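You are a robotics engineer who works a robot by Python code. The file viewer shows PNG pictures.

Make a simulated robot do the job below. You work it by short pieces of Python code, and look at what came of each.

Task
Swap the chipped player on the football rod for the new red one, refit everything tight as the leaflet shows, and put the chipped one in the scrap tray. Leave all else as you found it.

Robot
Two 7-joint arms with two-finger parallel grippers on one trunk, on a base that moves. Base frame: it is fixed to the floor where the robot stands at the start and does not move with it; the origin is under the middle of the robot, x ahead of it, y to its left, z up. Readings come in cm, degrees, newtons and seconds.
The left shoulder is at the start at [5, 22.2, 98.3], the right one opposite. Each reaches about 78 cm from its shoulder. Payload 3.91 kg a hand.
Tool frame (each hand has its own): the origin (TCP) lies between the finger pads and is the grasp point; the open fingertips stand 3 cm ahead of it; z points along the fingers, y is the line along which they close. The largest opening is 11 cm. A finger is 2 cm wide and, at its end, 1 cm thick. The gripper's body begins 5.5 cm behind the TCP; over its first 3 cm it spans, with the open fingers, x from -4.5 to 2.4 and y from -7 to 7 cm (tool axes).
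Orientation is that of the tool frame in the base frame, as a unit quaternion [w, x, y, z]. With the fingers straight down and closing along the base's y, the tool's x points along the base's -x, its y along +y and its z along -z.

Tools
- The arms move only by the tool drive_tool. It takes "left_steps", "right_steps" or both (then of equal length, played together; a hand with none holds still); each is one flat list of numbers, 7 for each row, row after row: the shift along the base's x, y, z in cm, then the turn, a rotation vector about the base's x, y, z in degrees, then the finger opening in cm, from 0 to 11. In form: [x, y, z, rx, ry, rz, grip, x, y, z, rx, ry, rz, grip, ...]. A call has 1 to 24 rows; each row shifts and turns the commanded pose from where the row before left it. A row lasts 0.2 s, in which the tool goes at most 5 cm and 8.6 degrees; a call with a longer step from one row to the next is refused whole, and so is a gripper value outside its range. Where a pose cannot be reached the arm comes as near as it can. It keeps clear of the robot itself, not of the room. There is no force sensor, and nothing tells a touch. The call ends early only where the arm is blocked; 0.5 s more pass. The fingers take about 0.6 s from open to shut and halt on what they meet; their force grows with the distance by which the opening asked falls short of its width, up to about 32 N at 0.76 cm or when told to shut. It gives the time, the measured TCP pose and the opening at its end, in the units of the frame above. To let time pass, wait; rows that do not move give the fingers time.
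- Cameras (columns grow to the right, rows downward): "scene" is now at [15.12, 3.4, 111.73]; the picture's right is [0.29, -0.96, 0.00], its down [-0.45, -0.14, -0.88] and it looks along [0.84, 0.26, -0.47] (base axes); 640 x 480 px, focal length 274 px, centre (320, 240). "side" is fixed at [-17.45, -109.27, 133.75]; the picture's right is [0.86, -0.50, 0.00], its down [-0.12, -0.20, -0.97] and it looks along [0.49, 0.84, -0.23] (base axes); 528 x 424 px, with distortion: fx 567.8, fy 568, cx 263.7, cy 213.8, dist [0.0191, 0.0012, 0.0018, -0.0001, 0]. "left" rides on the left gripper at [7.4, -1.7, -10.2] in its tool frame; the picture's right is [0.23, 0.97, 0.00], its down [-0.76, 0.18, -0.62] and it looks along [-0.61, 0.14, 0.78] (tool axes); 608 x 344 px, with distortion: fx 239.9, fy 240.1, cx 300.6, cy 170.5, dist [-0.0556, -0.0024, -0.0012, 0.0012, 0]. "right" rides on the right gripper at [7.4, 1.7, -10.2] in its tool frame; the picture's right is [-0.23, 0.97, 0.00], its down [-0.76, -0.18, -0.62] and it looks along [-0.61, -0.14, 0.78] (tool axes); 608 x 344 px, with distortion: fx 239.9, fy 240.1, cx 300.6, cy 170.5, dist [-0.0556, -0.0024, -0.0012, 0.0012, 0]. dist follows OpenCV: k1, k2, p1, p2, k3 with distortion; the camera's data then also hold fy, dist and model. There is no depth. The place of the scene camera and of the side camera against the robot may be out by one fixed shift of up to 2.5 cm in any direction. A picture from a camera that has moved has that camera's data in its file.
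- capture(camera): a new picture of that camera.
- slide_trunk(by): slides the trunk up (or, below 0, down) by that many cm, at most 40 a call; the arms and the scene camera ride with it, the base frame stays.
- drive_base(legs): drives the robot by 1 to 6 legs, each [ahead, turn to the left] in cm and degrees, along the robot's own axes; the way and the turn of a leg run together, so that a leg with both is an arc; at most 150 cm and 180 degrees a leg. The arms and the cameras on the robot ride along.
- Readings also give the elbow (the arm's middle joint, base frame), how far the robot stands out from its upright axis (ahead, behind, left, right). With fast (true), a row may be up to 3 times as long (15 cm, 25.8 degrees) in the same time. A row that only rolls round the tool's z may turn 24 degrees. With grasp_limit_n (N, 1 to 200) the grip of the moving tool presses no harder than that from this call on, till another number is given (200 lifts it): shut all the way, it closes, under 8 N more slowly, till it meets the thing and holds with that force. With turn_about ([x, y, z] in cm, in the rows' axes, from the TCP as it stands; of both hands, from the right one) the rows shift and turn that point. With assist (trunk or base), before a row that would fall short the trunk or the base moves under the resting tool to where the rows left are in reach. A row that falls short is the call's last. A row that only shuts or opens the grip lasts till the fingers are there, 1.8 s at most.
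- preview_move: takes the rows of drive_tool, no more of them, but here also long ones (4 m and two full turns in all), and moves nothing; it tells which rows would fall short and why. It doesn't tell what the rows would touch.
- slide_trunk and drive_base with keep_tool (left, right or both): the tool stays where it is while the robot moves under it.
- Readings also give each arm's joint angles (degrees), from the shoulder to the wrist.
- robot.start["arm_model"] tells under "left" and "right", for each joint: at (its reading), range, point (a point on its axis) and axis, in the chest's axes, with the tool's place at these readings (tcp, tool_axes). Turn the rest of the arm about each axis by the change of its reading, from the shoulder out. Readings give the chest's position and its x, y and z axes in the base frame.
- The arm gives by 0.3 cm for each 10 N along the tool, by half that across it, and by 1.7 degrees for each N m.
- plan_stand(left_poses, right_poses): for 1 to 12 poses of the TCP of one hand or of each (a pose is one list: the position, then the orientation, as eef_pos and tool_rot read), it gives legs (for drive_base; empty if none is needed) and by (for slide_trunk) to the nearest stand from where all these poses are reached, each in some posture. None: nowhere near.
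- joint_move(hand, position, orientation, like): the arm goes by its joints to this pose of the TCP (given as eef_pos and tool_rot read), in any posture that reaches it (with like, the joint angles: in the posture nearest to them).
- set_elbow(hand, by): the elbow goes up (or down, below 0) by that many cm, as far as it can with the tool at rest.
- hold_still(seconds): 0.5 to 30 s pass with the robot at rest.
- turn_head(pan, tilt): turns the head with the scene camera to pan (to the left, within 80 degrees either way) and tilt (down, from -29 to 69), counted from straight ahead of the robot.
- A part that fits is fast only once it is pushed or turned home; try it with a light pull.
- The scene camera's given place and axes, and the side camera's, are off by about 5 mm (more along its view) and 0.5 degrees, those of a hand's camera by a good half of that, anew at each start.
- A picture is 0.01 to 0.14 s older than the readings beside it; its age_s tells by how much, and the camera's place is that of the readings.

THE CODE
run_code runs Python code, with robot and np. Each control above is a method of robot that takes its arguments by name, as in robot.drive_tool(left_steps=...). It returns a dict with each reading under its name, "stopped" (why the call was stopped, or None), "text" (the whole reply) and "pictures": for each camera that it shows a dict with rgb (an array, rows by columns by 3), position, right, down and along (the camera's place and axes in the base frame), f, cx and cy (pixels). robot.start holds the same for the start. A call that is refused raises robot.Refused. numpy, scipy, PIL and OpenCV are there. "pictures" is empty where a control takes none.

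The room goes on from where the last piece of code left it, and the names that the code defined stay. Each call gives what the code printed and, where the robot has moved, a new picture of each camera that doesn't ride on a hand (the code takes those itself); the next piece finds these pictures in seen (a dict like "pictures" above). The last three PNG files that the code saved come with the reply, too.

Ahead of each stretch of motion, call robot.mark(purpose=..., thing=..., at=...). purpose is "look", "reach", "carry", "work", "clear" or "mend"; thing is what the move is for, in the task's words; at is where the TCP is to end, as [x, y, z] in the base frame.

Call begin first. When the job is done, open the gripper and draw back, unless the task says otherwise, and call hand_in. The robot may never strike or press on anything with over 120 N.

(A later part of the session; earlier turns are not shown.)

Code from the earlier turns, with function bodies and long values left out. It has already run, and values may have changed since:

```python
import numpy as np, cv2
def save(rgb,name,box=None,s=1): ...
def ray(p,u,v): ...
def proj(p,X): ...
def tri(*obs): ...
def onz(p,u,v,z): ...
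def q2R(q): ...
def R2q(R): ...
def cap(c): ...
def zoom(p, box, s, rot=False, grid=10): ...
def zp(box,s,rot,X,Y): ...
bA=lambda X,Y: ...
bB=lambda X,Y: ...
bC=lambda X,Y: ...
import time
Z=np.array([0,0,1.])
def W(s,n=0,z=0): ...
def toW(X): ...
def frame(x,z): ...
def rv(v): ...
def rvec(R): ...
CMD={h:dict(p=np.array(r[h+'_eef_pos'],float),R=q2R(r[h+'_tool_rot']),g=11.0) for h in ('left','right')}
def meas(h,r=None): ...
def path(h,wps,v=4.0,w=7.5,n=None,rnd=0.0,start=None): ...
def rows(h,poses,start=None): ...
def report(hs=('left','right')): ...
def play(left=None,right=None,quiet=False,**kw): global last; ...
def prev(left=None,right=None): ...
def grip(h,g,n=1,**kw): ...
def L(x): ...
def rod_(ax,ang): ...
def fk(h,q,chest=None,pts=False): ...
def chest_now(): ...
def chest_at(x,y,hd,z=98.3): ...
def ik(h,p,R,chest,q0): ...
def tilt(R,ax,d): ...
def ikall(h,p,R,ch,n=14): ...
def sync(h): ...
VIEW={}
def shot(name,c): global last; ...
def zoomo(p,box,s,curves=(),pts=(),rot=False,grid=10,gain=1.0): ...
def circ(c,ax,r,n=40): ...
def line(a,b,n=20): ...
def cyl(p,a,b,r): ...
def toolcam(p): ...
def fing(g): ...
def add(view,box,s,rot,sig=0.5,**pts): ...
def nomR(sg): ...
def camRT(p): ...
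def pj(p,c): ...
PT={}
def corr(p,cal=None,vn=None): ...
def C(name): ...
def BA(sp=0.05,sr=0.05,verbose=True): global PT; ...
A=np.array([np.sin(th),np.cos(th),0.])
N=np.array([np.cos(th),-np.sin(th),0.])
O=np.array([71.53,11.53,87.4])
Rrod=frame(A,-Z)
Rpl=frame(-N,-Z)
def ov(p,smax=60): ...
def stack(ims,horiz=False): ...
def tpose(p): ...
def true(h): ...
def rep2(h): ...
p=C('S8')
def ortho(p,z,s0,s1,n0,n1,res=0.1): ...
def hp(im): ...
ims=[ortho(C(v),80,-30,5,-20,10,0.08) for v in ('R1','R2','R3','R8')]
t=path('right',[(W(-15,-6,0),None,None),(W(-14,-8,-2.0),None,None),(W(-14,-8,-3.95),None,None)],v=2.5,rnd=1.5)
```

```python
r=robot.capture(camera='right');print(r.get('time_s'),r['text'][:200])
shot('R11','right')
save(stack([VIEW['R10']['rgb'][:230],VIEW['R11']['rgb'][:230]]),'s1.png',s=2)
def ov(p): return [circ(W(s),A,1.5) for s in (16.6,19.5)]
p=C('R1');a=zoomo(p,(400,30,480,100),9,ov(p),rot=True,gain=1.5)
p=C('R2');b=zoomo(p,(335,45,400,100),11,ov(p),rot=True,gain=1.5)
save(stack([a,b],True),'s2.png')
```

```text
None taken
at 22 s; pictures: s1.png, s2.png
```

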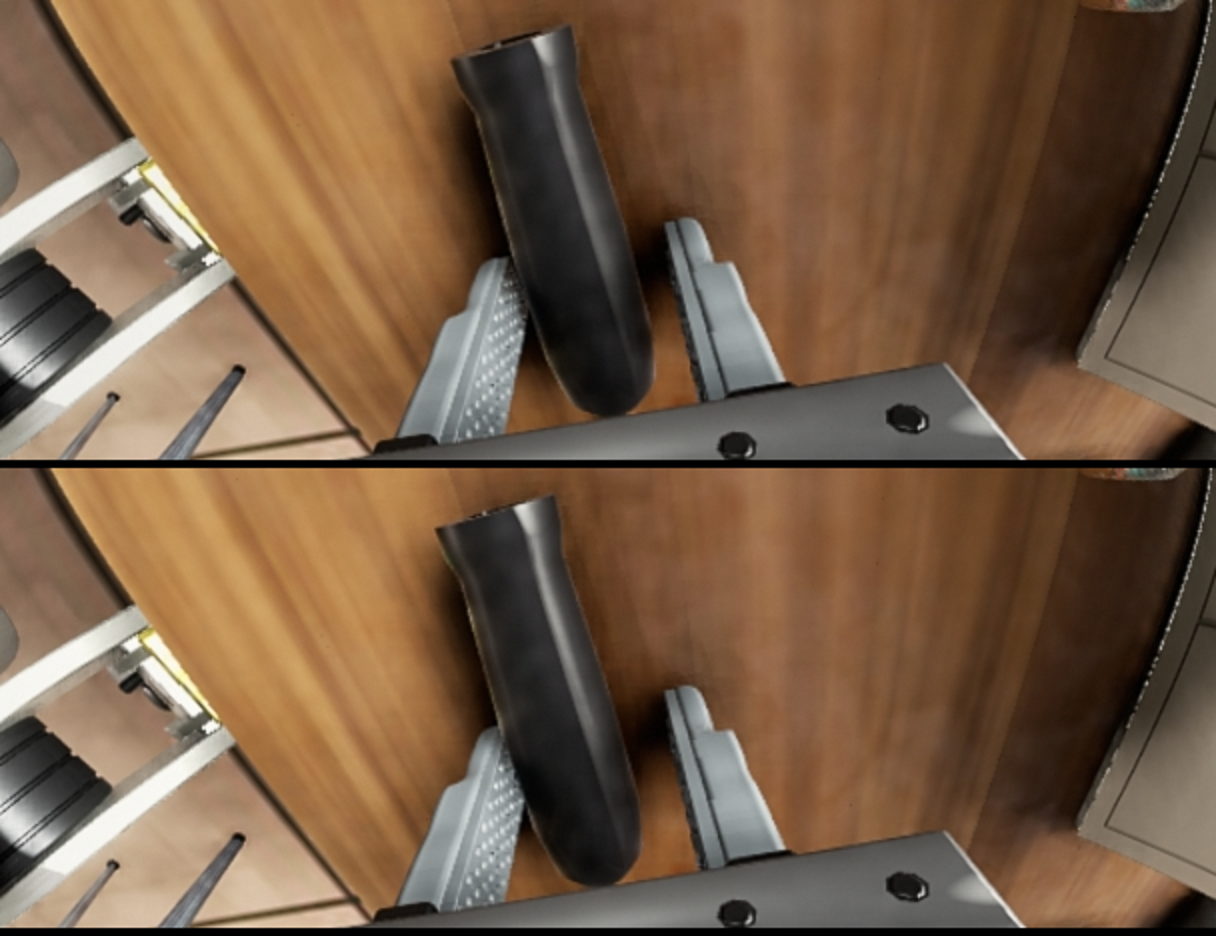

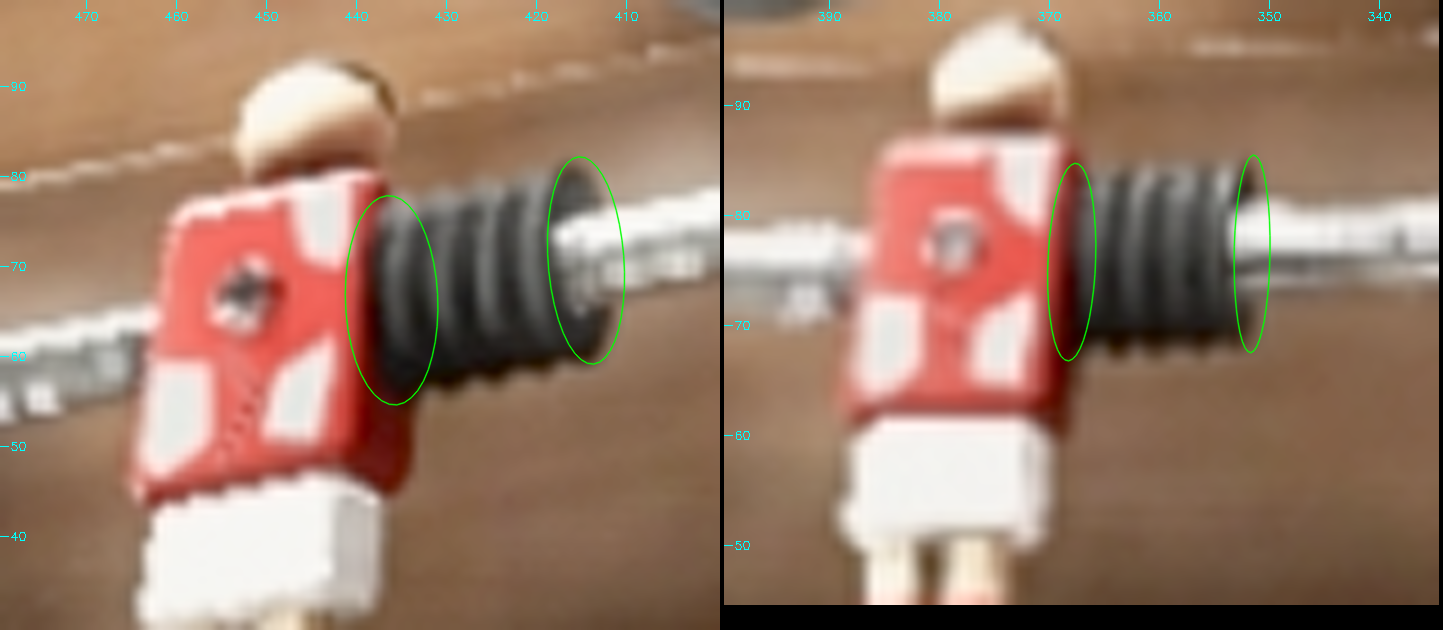

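```python
grip('right',6.0);shot('R12','right');time.sleep(1.5);shot('R13','right')
save(stack([VIEW[k]['rgb'][:230,150:450] for k in ('R11','R12','R13')],True),'s1.png',s=1.7)
```

```text
t 22.6
right pos [61.92 -1.41 83.41] rod [-13.96  -8.05  -3.99] err(s,n,z) [ 0.04 -0.05 -0.04] rot err [-0.26 -0.23  0.13] grip 5.96 q [108.8, 52.0, -125.3, 138.6, -98.0, 68.2, 4.6] elb [58.8, -27.83, 113.32]
at 23 s; pictures: scene, side, s1.png
```

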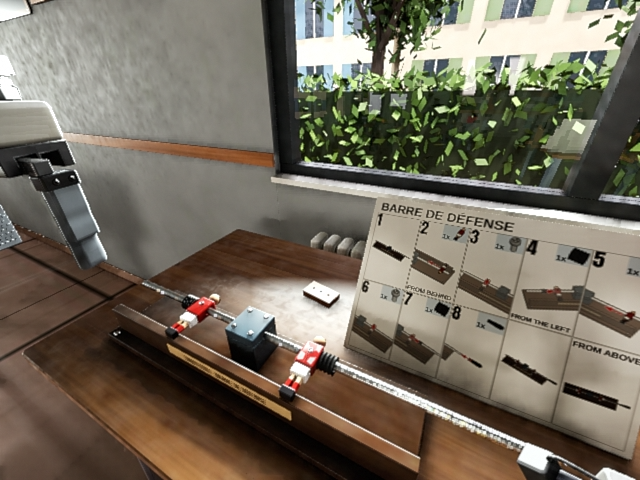

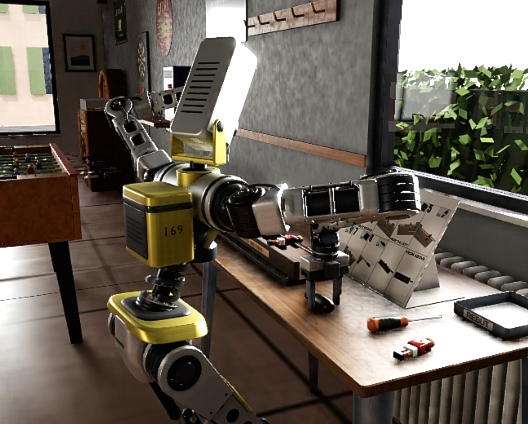

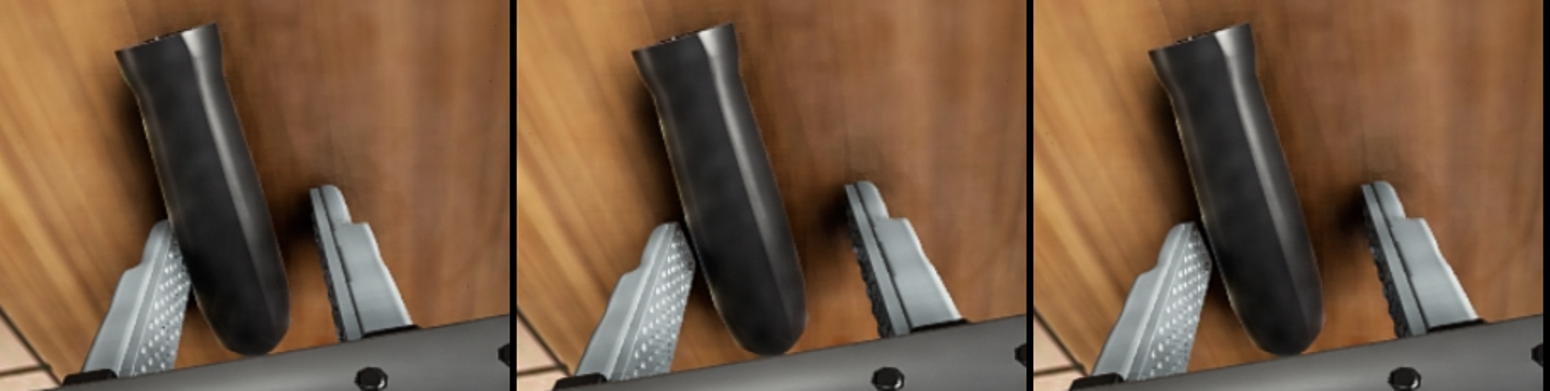

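```python
robot.mark(purpose="reach",thing="rubber bumper",at=L(W(17.9,0,1.9)))
t=path('right',[(W(-14,-8,3.5),None,6),(W(-2,-4,8),None,5.5),(W(17.9,0,7),None,5)],v=4.2,rnd=2.5)
prev(right=t)
play(right=t);rep2('right');shot('R14','right')
p=C('R14');save(zoomo(p,(150,0,450,200),5,ov(p)+cyl(p,W(-8),W(16.6),.7),pts=[PT['screw']]),'s1.png')
```

```text
every row is in reach
t 25.5
right pos [73.45 29.18 94.39] rod [17.75 -0.13  6.99] err(s,n,z) [-0.15 -0.13 -0.01] rot err [-0.1  -0.4   0.13] grip 5.04 q [108.4, -8.9, -103.7, 70.3, -67.5, 81.3, -4.7] elb [65.98, 1.69, 116.99]
right true rod [17.69 -0.04  7.1 ] err [-0.21 -0.04  0.1 ] rot err (A,N,Z) [-0.46 -0.02  0.01] grip 5.04
at 26 s; pictures: scene, side, s1.png
```

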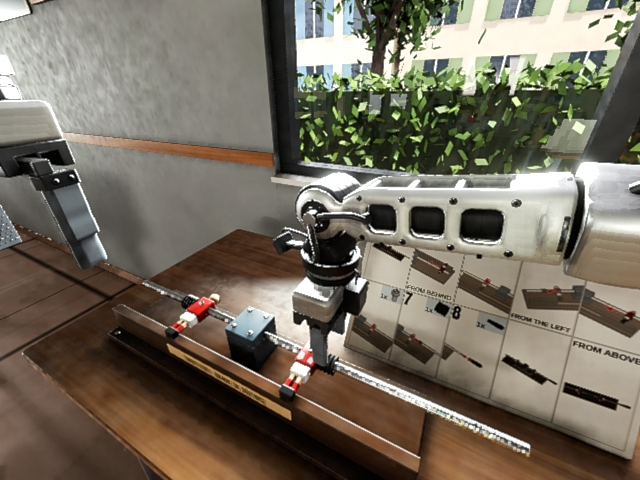

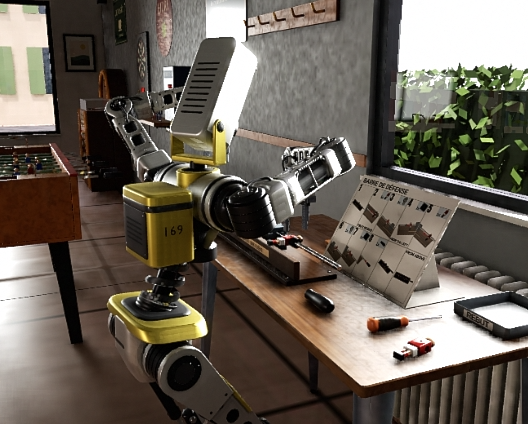

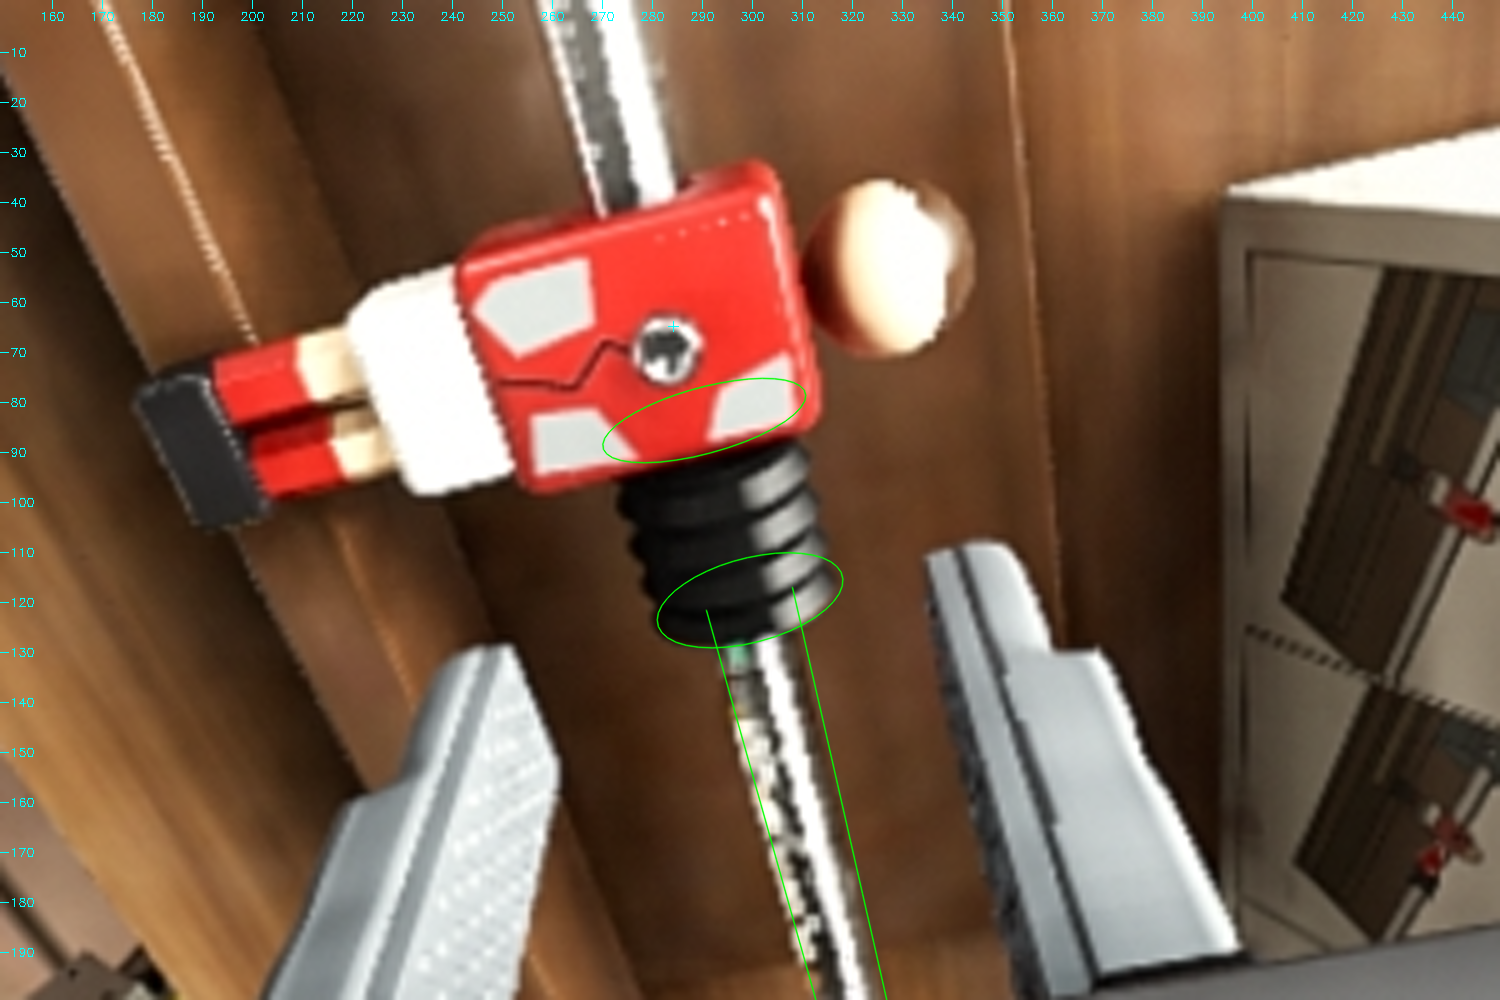

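```python
play(right=path('right',[(W(17.85,0,1.9),Rrod,4.6)],v=2.5))
rep2('right');shot('R15','right');shot('L15','left');shot('S15','scene')
p=C('R15');save(zoomo(p,(150,0,450,200),5,ov(p)+cyl(p,W(-8),W(16.6),.7),pts=[PT['screw']]),'s1.png')
save(zoom(p,(255,60,320,120),16),'s2.png')
```

```text
t 27.0
right pos [73.57 29.18 89.35] rod [ 1.777e+01 -1.000e-02  1.950e+00] err(s,n,z) [-0.08 -0.01  0.05] rot err [ 0.05 -0.57  0.13] grip 4.72 q [104.0, -9.8, -108.3, 71.3, -70.2, 75.4, -3.7] elb [66.64, 1.95, 114.79]
right true rod [17.67  0.02  1.97] err [-0.18  0.02  0.07] rot err (A,N,Z) [-0.52  0.08 -0.09] grip 4.72
at 27 s; pictures: scene, side, s1.png, s2.png
```

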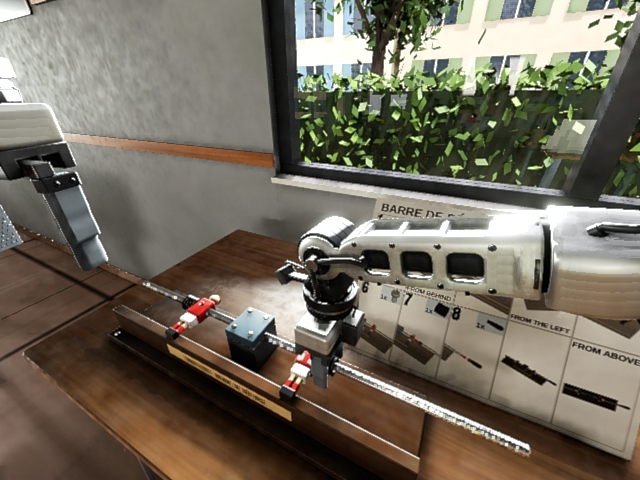

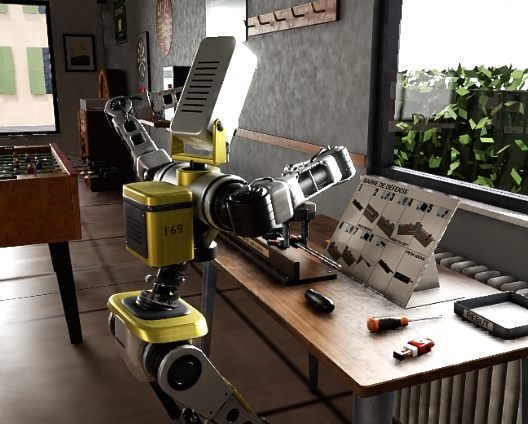

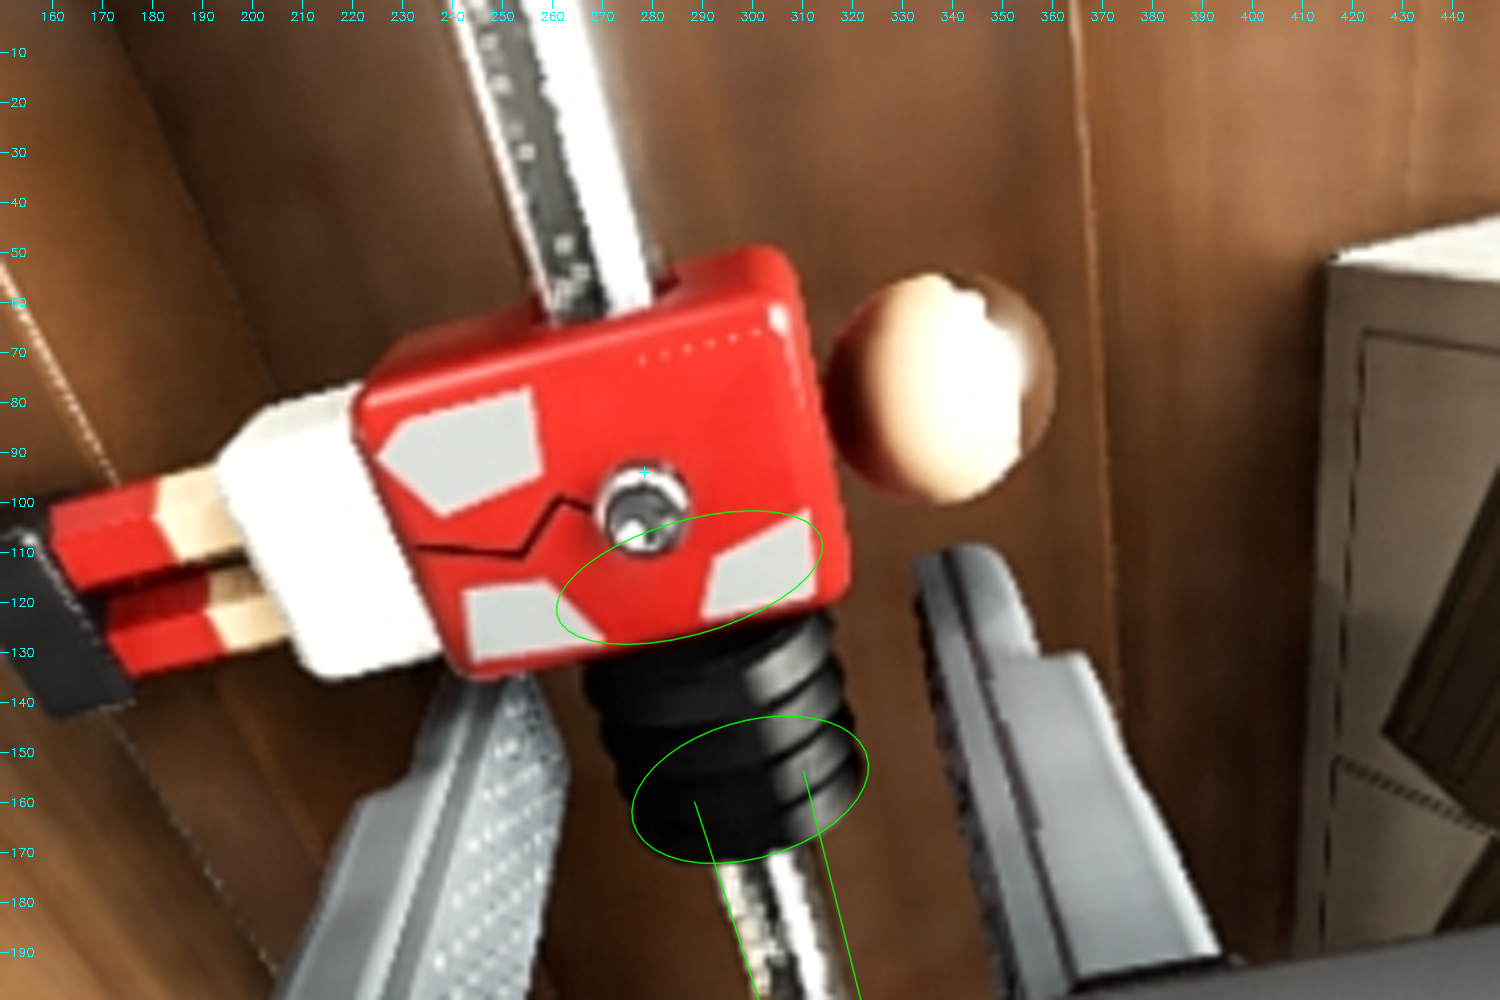

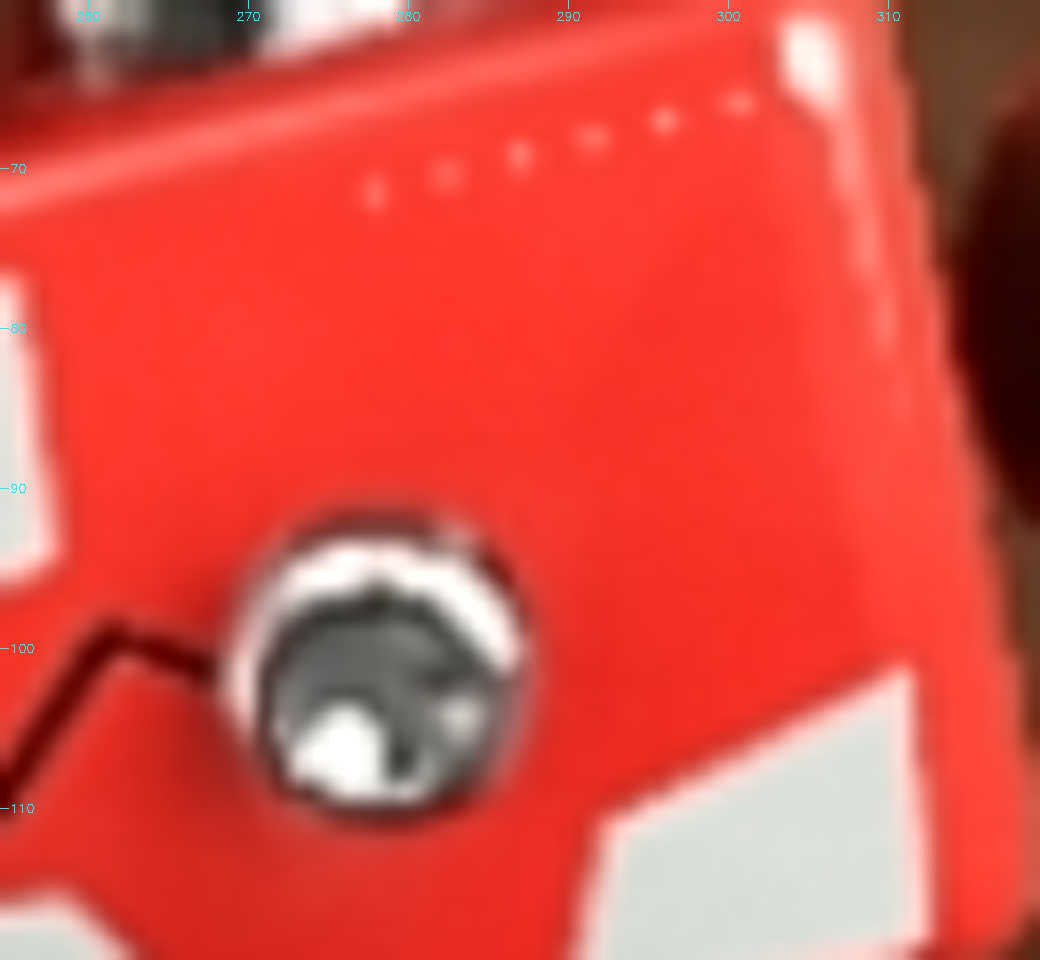

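```python
grip('right',0);shot('R16','right')
robot.mark(purpose="work",thing="rubber bumper (slide it off the rod)",at=L(W(-11,0,1.9)))
play(right=path('right',[(W(14.5,0,1.9),Rrod,0)],n=5));shot('R17','right')
save(stack([VIEW[k]['rgb'][:230,150:450] for k in ('R16','R17')],True),'s1.png',s=2.6)
```

```text
t 27.9
right pos [73.48 29.12 89.22] rod [17.7  -0.09  1.82] err(s,n,z) [-0.15 -0.09 -0.08] rot err [ 0.06 -0.41  0.13] grip 2.92 q [104.0, -9.6, -108.3, 71.5, -70.2, 75.4, -3.7] elb [66.4, 2.07, 114.92]
t 29.2
right pos [73.15 26.   89.34] rod [14.56 -0.06  1.94] err(s,n,z) [ 0.06 -0.06  0.04] rot err [ 0.14 -0.33 -0.03] grip 2.92 q [105.4, -3.1, -108.9, 80.4, -71.2, 73.7, -1.8] elb [67.02, -1.4, 115.75]
at 29 s; pictures: scene, side, s1.png
```

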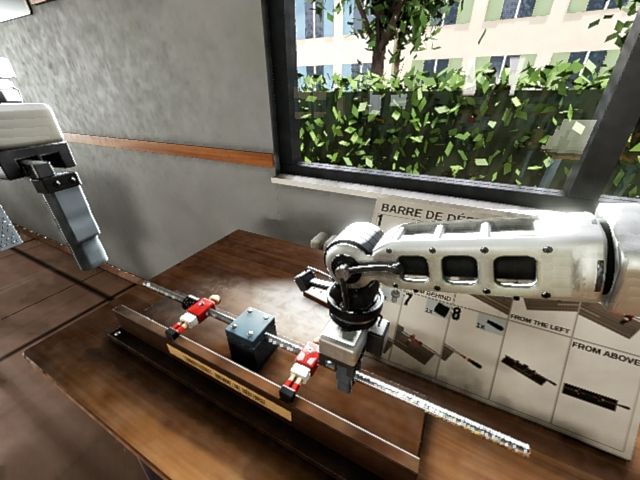

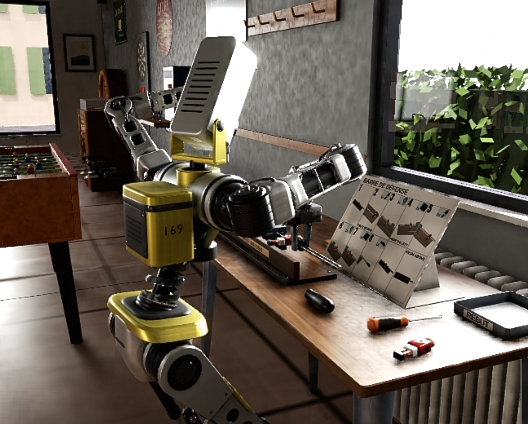

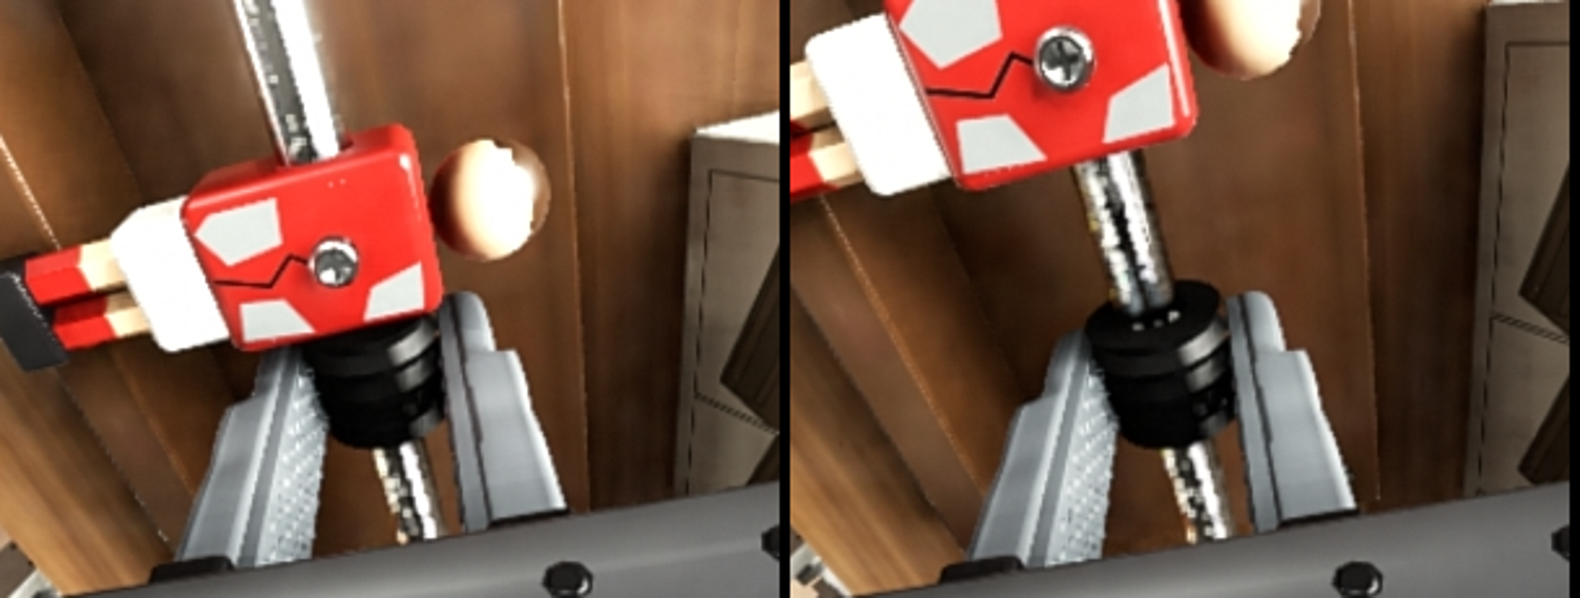

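```python
play(right=path('right',[(W(-10.5,0,1.9),Rrod,0)],v=2.5));rep2('right');shot('R18','right');shot('S18','scene')
p=C('R18');save(zoomo(p,(200,0,400,200),5,cyl(p,W(-8),W(-2),.7)+[circ(W(-8),A,.7)],gain=1.5),'s1.png')
save(zoom(VIEW['R17'],(240,0,300,50),18),'s2.png')
```

```text
t 32.3
right pos [70.23  1.01 89.33] rod [-10.6   -0.08   1.93] err(s,n,z) [-0.1  -0.08  0.03] rot err [ 0.05 -0.57  0.13] grip 2.91 q [115.1, 44.3, -119.6, 121.1, -80.6, 71.2, -9.4] elb [60.48, -24.87, 116.94]
right true rod [-10.79  -0.1    2.06] err [-0.29 -0.1   0.16] rot err (A,N,Z) [-0.53 -0.01  0.09] grip 2.91
at 32 s; pictures: scene, side, s1.png, s2.png
```

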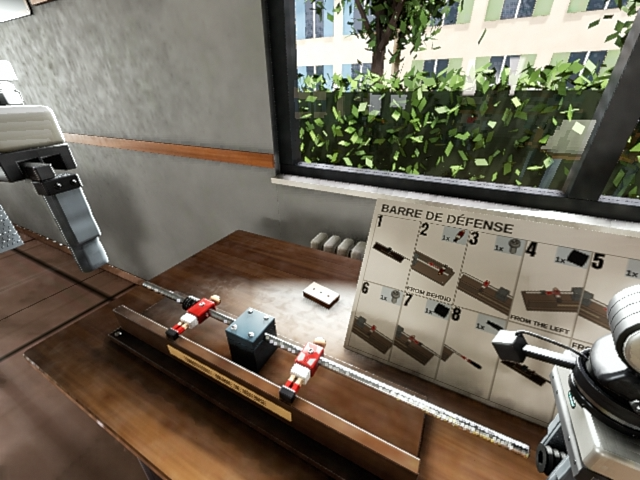

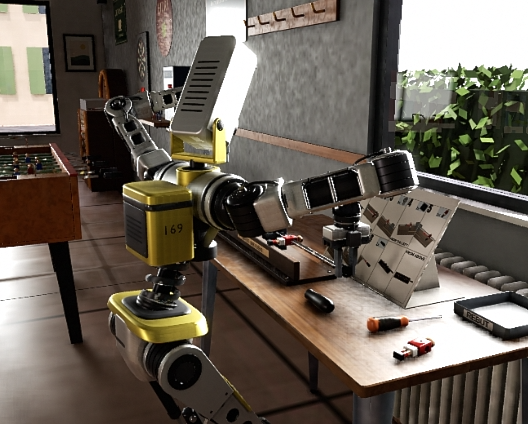

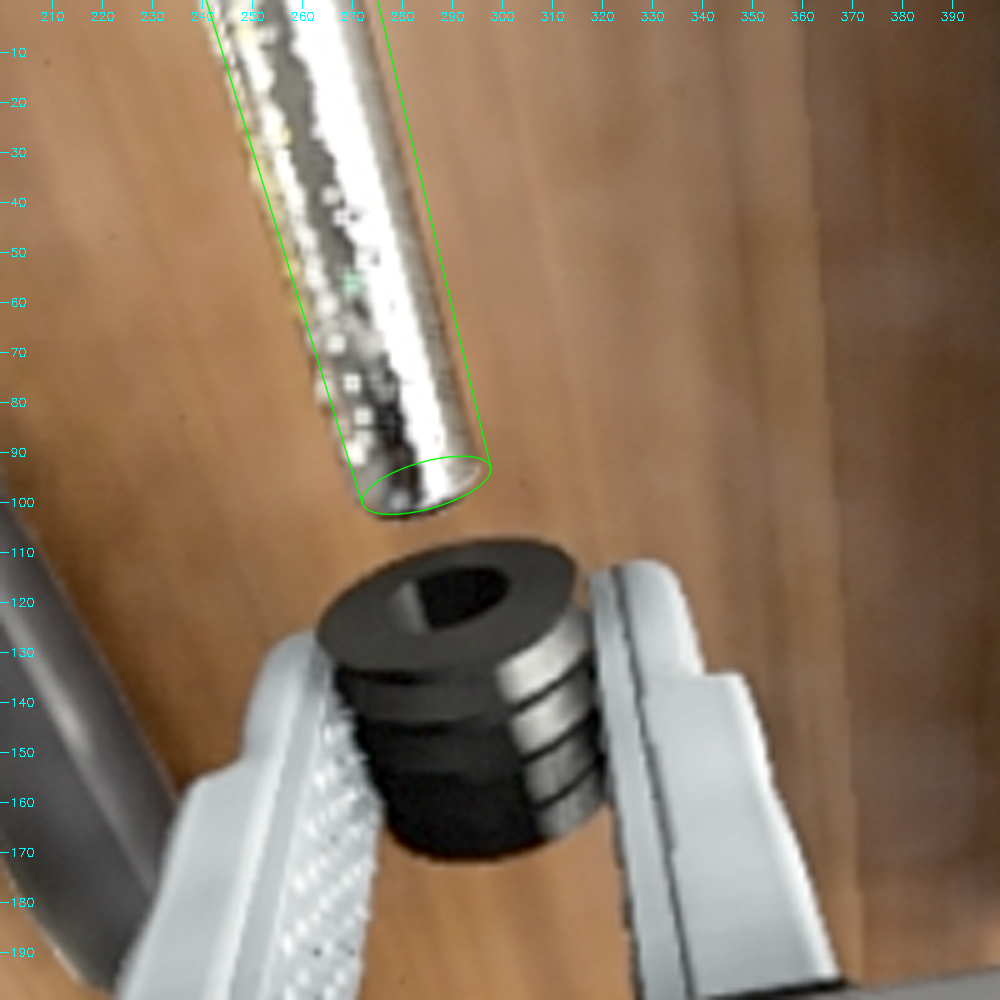

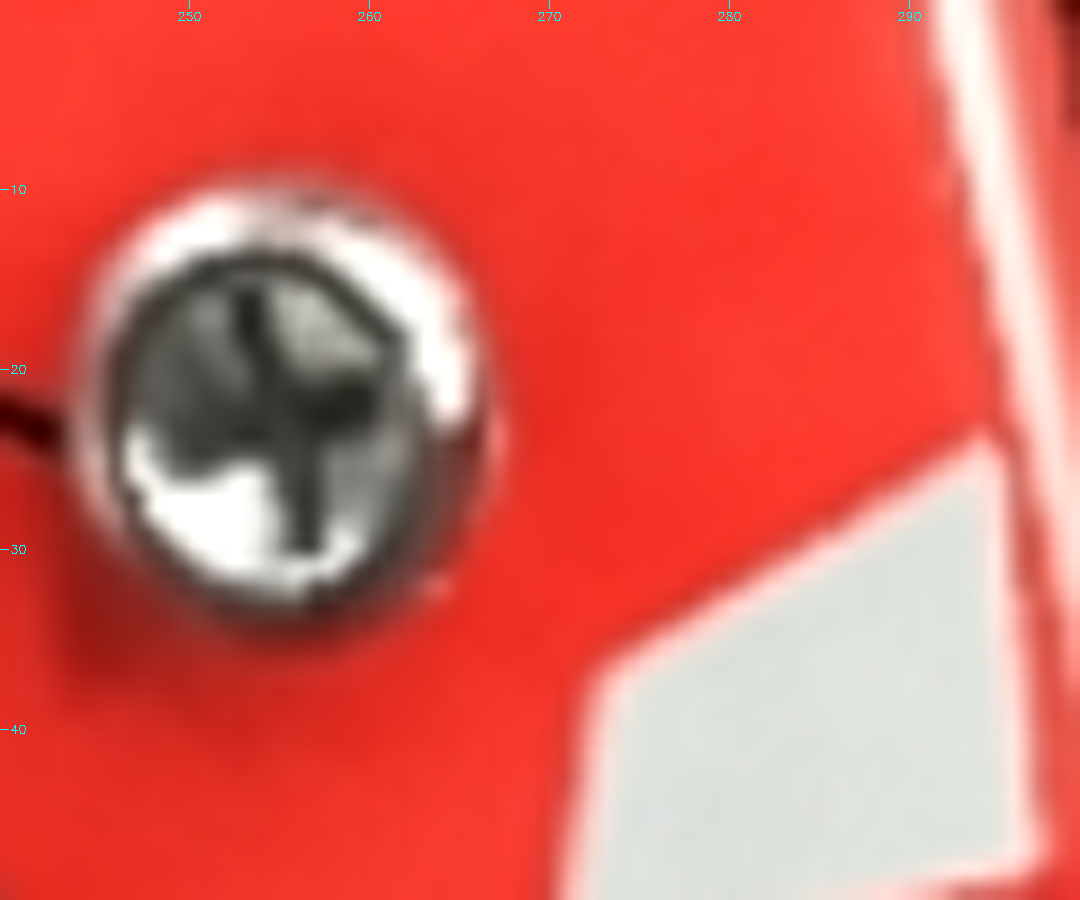

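```python
robot.mark(purpose="carry",thing="rubber bumper (lay it aside on the table)",at=L(W(-15,0,-4.05)))
t=path('right',[(W(-14,0,0.5),None,None),(W(-15,0,-2.0),None,None),(W(-15,0,-4.05),None,None)],v=2.2,rnd=1.2)
play(right=t);shot('R19','right')
robot.mark(purpose="clear",thing="rubber bumper",at=L(W(-15,0,-4.05)))
c=CMD['right'];play(right=[(c['p'],c['R'],g) for g in (2.9,3.3,3.8,4.6)]);shot('R20','right');time.sleep(1.5);shot('R21','right')
save(stack([VIEW[k]['rgb'][:230,150:450] for k in ('R19','R20','R21')],True),'s1.png',s=1.7)
```

```text
t 34.0
right pos [69.72 -3.46 83.39] rod [-15.1   -0.07  -4.01] err(s,n,z) [-0.1  -0.07  0.04] rot err [ 0.05 -0.57  0.13] grip 2.91 q [108.7, 51.8, -125.2, 122.4, -91.4, 66.6, -12.5] elb [58.99, -27.56, 113.59]
t 35.5
right pos [69.74 -3.46 83.37] rod [-15.1   -0.05  -4.03] err(s,n,z) [-0.1  -0.05  0.02] rot err [-0.09 -0.08  0.13] grip 4.63 q [108.6, 51.5, -125.1, 122.1, -91.0, 66.8, -12.8] elb [59.01, -27.62, 113.67]
at 36 s; pictures: scene, side, s1.png
```

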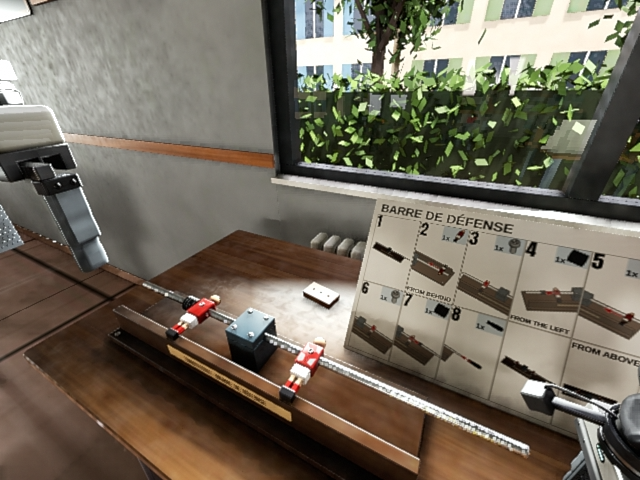

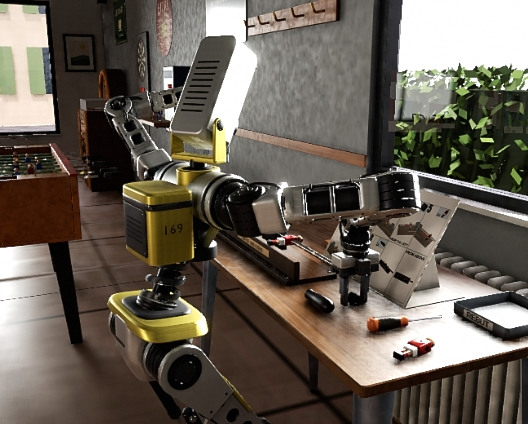

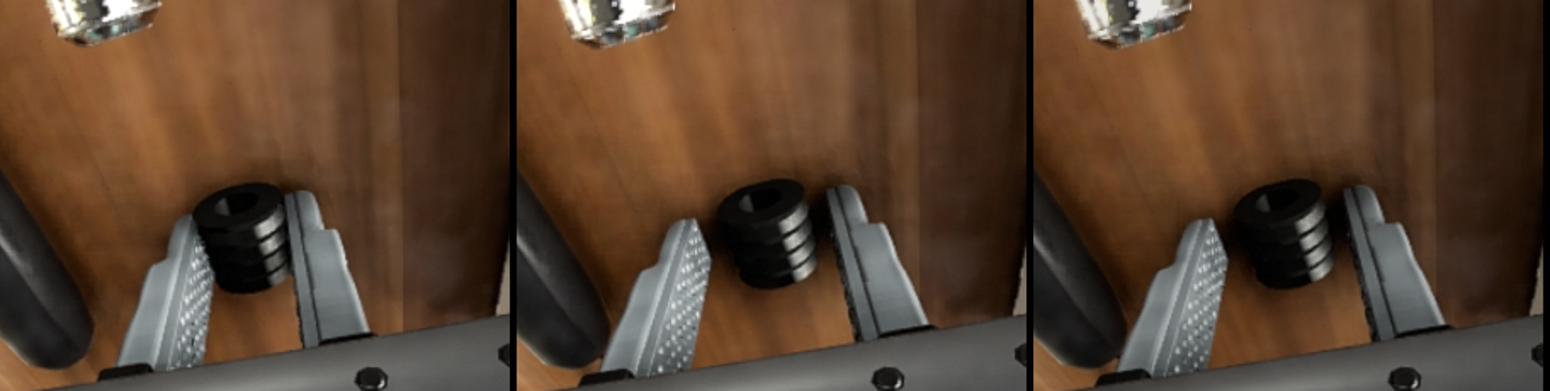

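```python
b2=lambda X,Y:(C('R2'),)+zp((30,10,330,200),5,True,X,Y)
b1=lambda X,Y:(C('R1'),)+zp((30,80,190,190),9,True,X,Y)
bs=lambda X,Y:(C('S0'),)+zp((130,110,640,350),3,False,X,Y)
for n_,ob in dict(tip=[b2(900,294),bs(1113,402)],front=[b2(992,482),b1(335,420),bs(1126,467)],hang=[b2(1109,670),b1(629,759),bs(1152,521)],nh=[b2(1312,562),b1(971,489),bs(1380,548)]).items():
    X,e=tri(*ob);print(n_,X,e,toW(X))
for n_,o,z in (('tip',b2(900,294),80.8),('front',b2(992,482),81.2),('butt',b2(1105,712),81.6)): print(n_,onz(*o,z),toW(onz(*o,z)))
save(zoom(VIEW['D0'],(360,305,450,370),14),'s1.png')
```

```text
tip [ 81.94 -19.64  81.88] [0.33, 0.33] [-29.76  13.93  -5.52]
front [ 72.56 -18.57  81.55] [0.15, 0.1, 0.16] [-29.78   4.49  -5.85]
hang [ 64.07 -17.7   82.87] [0.02, 0.04, 0.06] [-29.9   -4.04  -4.53]
nh [ 66.03 -30.33  82.14] [0.08, 0.05, 0.13] [-42.21  -0.64  -5.26]
tip [ 82.33 -20.11  80.8 ] [-30.18  14.38  -6.6 ]
front [ 72.54 -18.71  81.2 ] [-29.92   4.49  -6.2 ]
butt [ 62.8  -17.55  81.6 ] [-29.89  -5.32  -5.8 ]
at 36 s; pictures: s1.png
```

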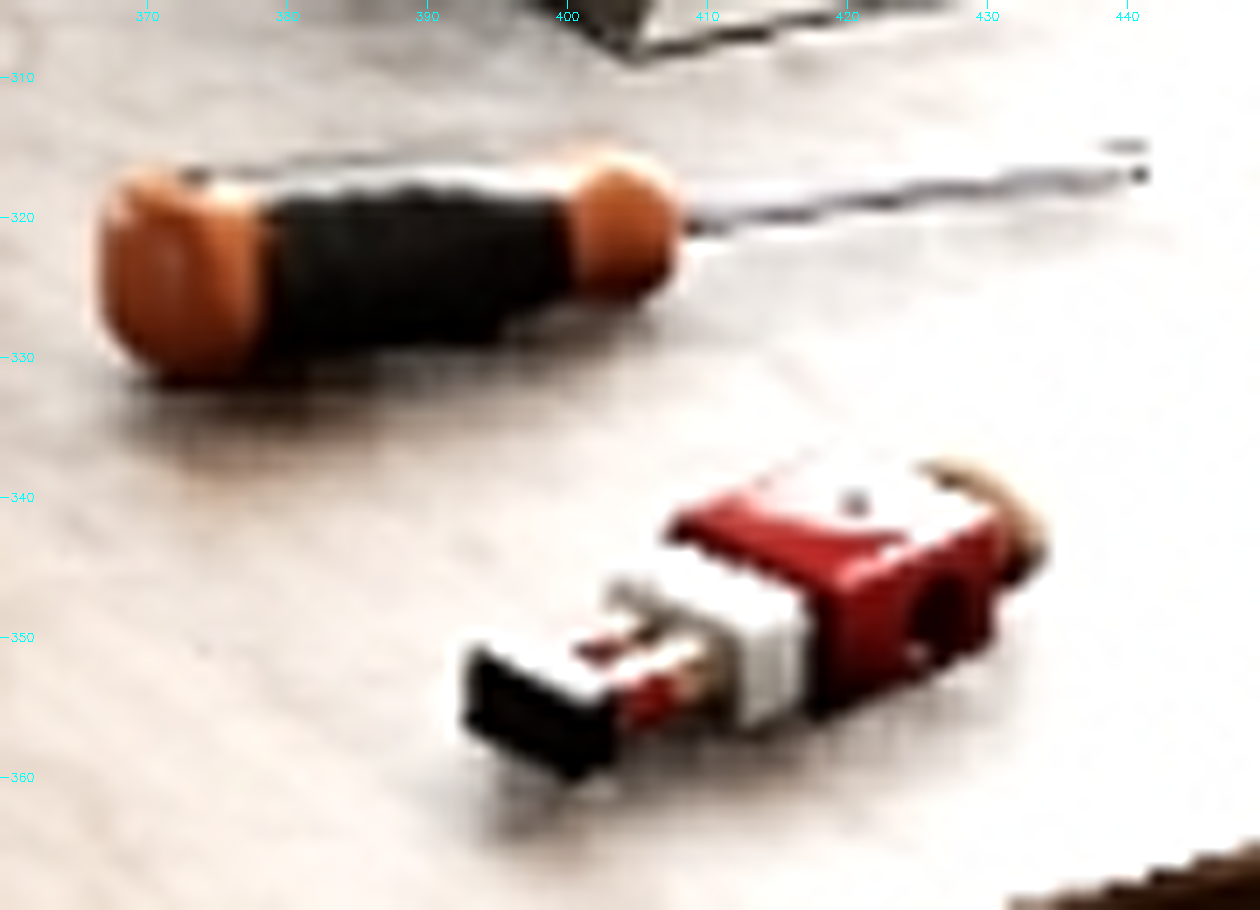

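```python
robot.mark(purpose="reach",thing="screwdriver",at=L(W(-29.9,2.8,-4.05)))
t=path('right',[(W(-15,0,0.5),None,5),(W(-22,1,3.5),tilt(Rrod,Z,45),5.5),(W(-29.9,2.8,2.5),Rpl,5.5)],v=3.5,rnd=2)
prev(right=t)
play(right=t);rep2('right');shot('R22','right')
p=C('R22');save(zoomo(p,(200,0,420,215),5,[line(W(-29.9,-5.5,-5.85),W(-29.9,14.3,-6.2))]+[circ(W(-29.9,n_,-5.95),N,1.5) for n_ in (-4,0,2.8,4.5)],gain=1.3),'s1.png')
```

```text
every row is in reach
t 39.2
right pos [ 70.91 -18.74  89.98] rod [-30.14   2.87   2.58] err(s,n,z) [-0.24  0.07  0.08] rot err [ 0.34 -0.02 -0.03] grip 5.57 q [115.3, 79.8, -116.9, 116.1, -86.8, 85.9, -134.7] elb [47.07, -35.45, 110.81]
right true rod [-30.03   2.92   2.67] err [-0.13  0.12  0.17] rot err (A,N,Z) [-0.18  0.44 -0.13] grip 5.57
at 39 s; pictures: scene, side, s1.png
```

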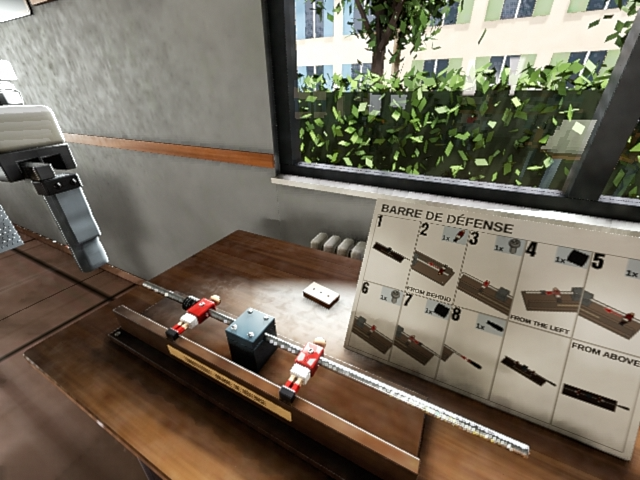

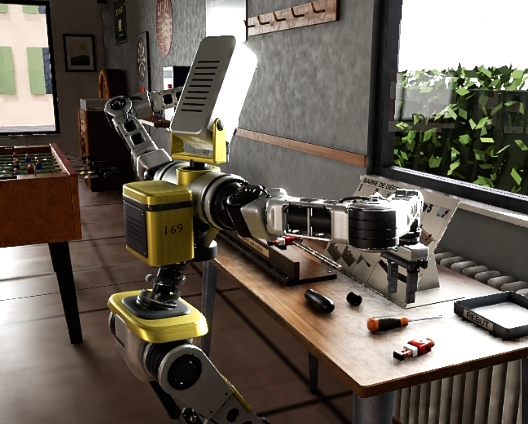

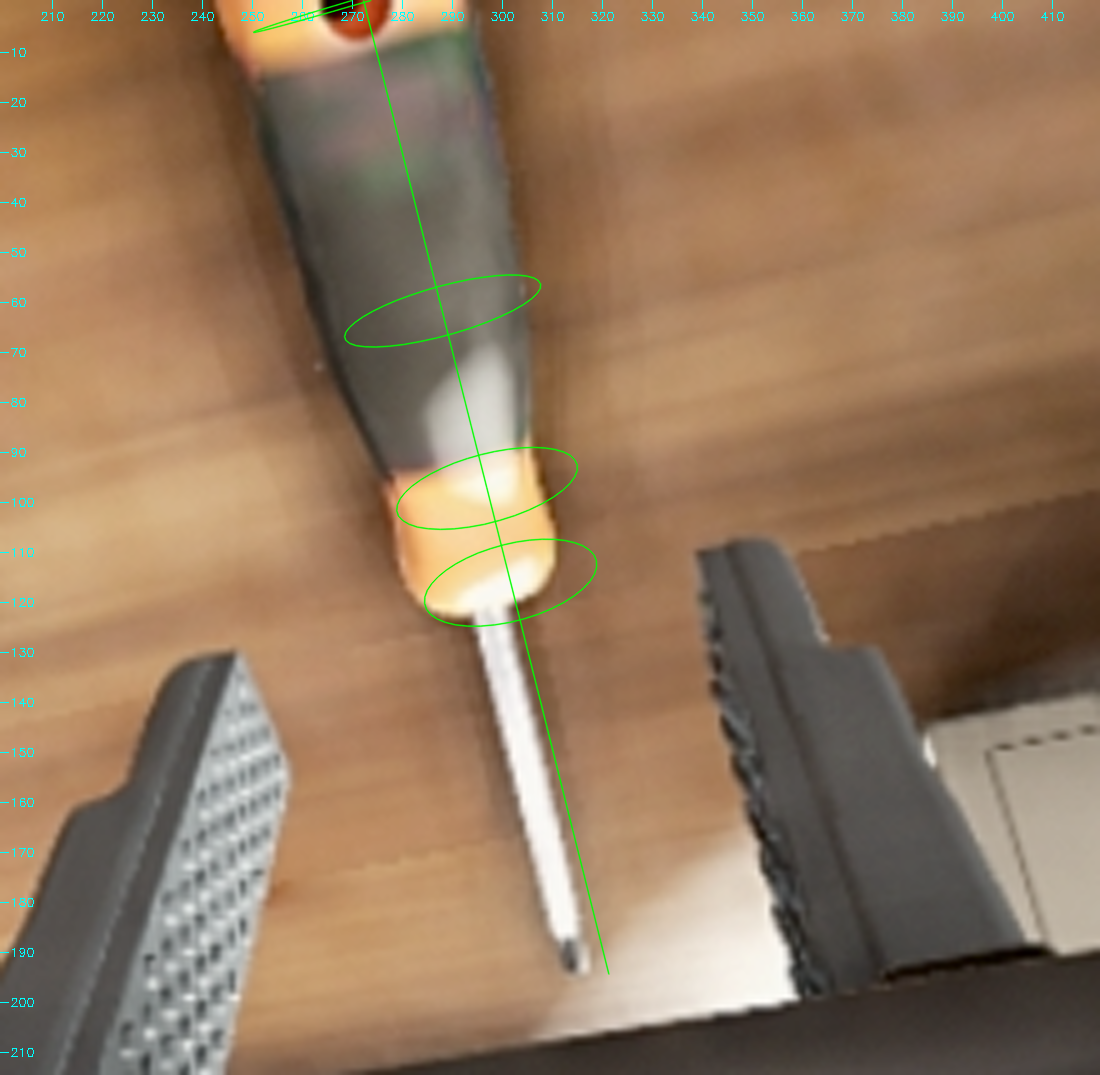

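```python
p=C('R22');bx=(200,0,420,215)
def o22(X,Y,z): return toW(onz(p,*zp(bx,5,False,X,Y),z))
for l,r_ in (((222,20),(470,0)),((250,80),(478,40)),((290,240),(510,200)),((325,350),(528,310)),((385,480),(531,440)),((398,555),(556,520))):
    a=o22(*l,81.4);b=o22(*r_,81.4);print(((a+b)/2).round(2),np.linalg.norm(a-b).round(2))
print('shaft0',o22(490,612,81.3),'tip',o22(578,975,81.0))
print(tri(b2(900,294),(p,)+zp(bx,5,False,578,975)))
save(zoom(p,(295,170,335,205),24),'s1.png')
```

```text
[-30.16  -3.94  -6.  ] 3.28
[-30.11  -3.34  -6.  ] 3.11
[-30.18  -1.31  -6.  ] 3.22
[-30.21   0.25  -6.  ] 3.12
[-30.24   2.3   -6.  ] 2.43
[-30.26   3.65  -6.  ] 2.71
shaft0 [-30.38   5.08  -6.1 ] tip [-30.59  14.36  -6.4 ]
(array([ 82.62, -20.55,  80.45]), [0.14, 0.14])
at 39 s; pictures: s1.png
```

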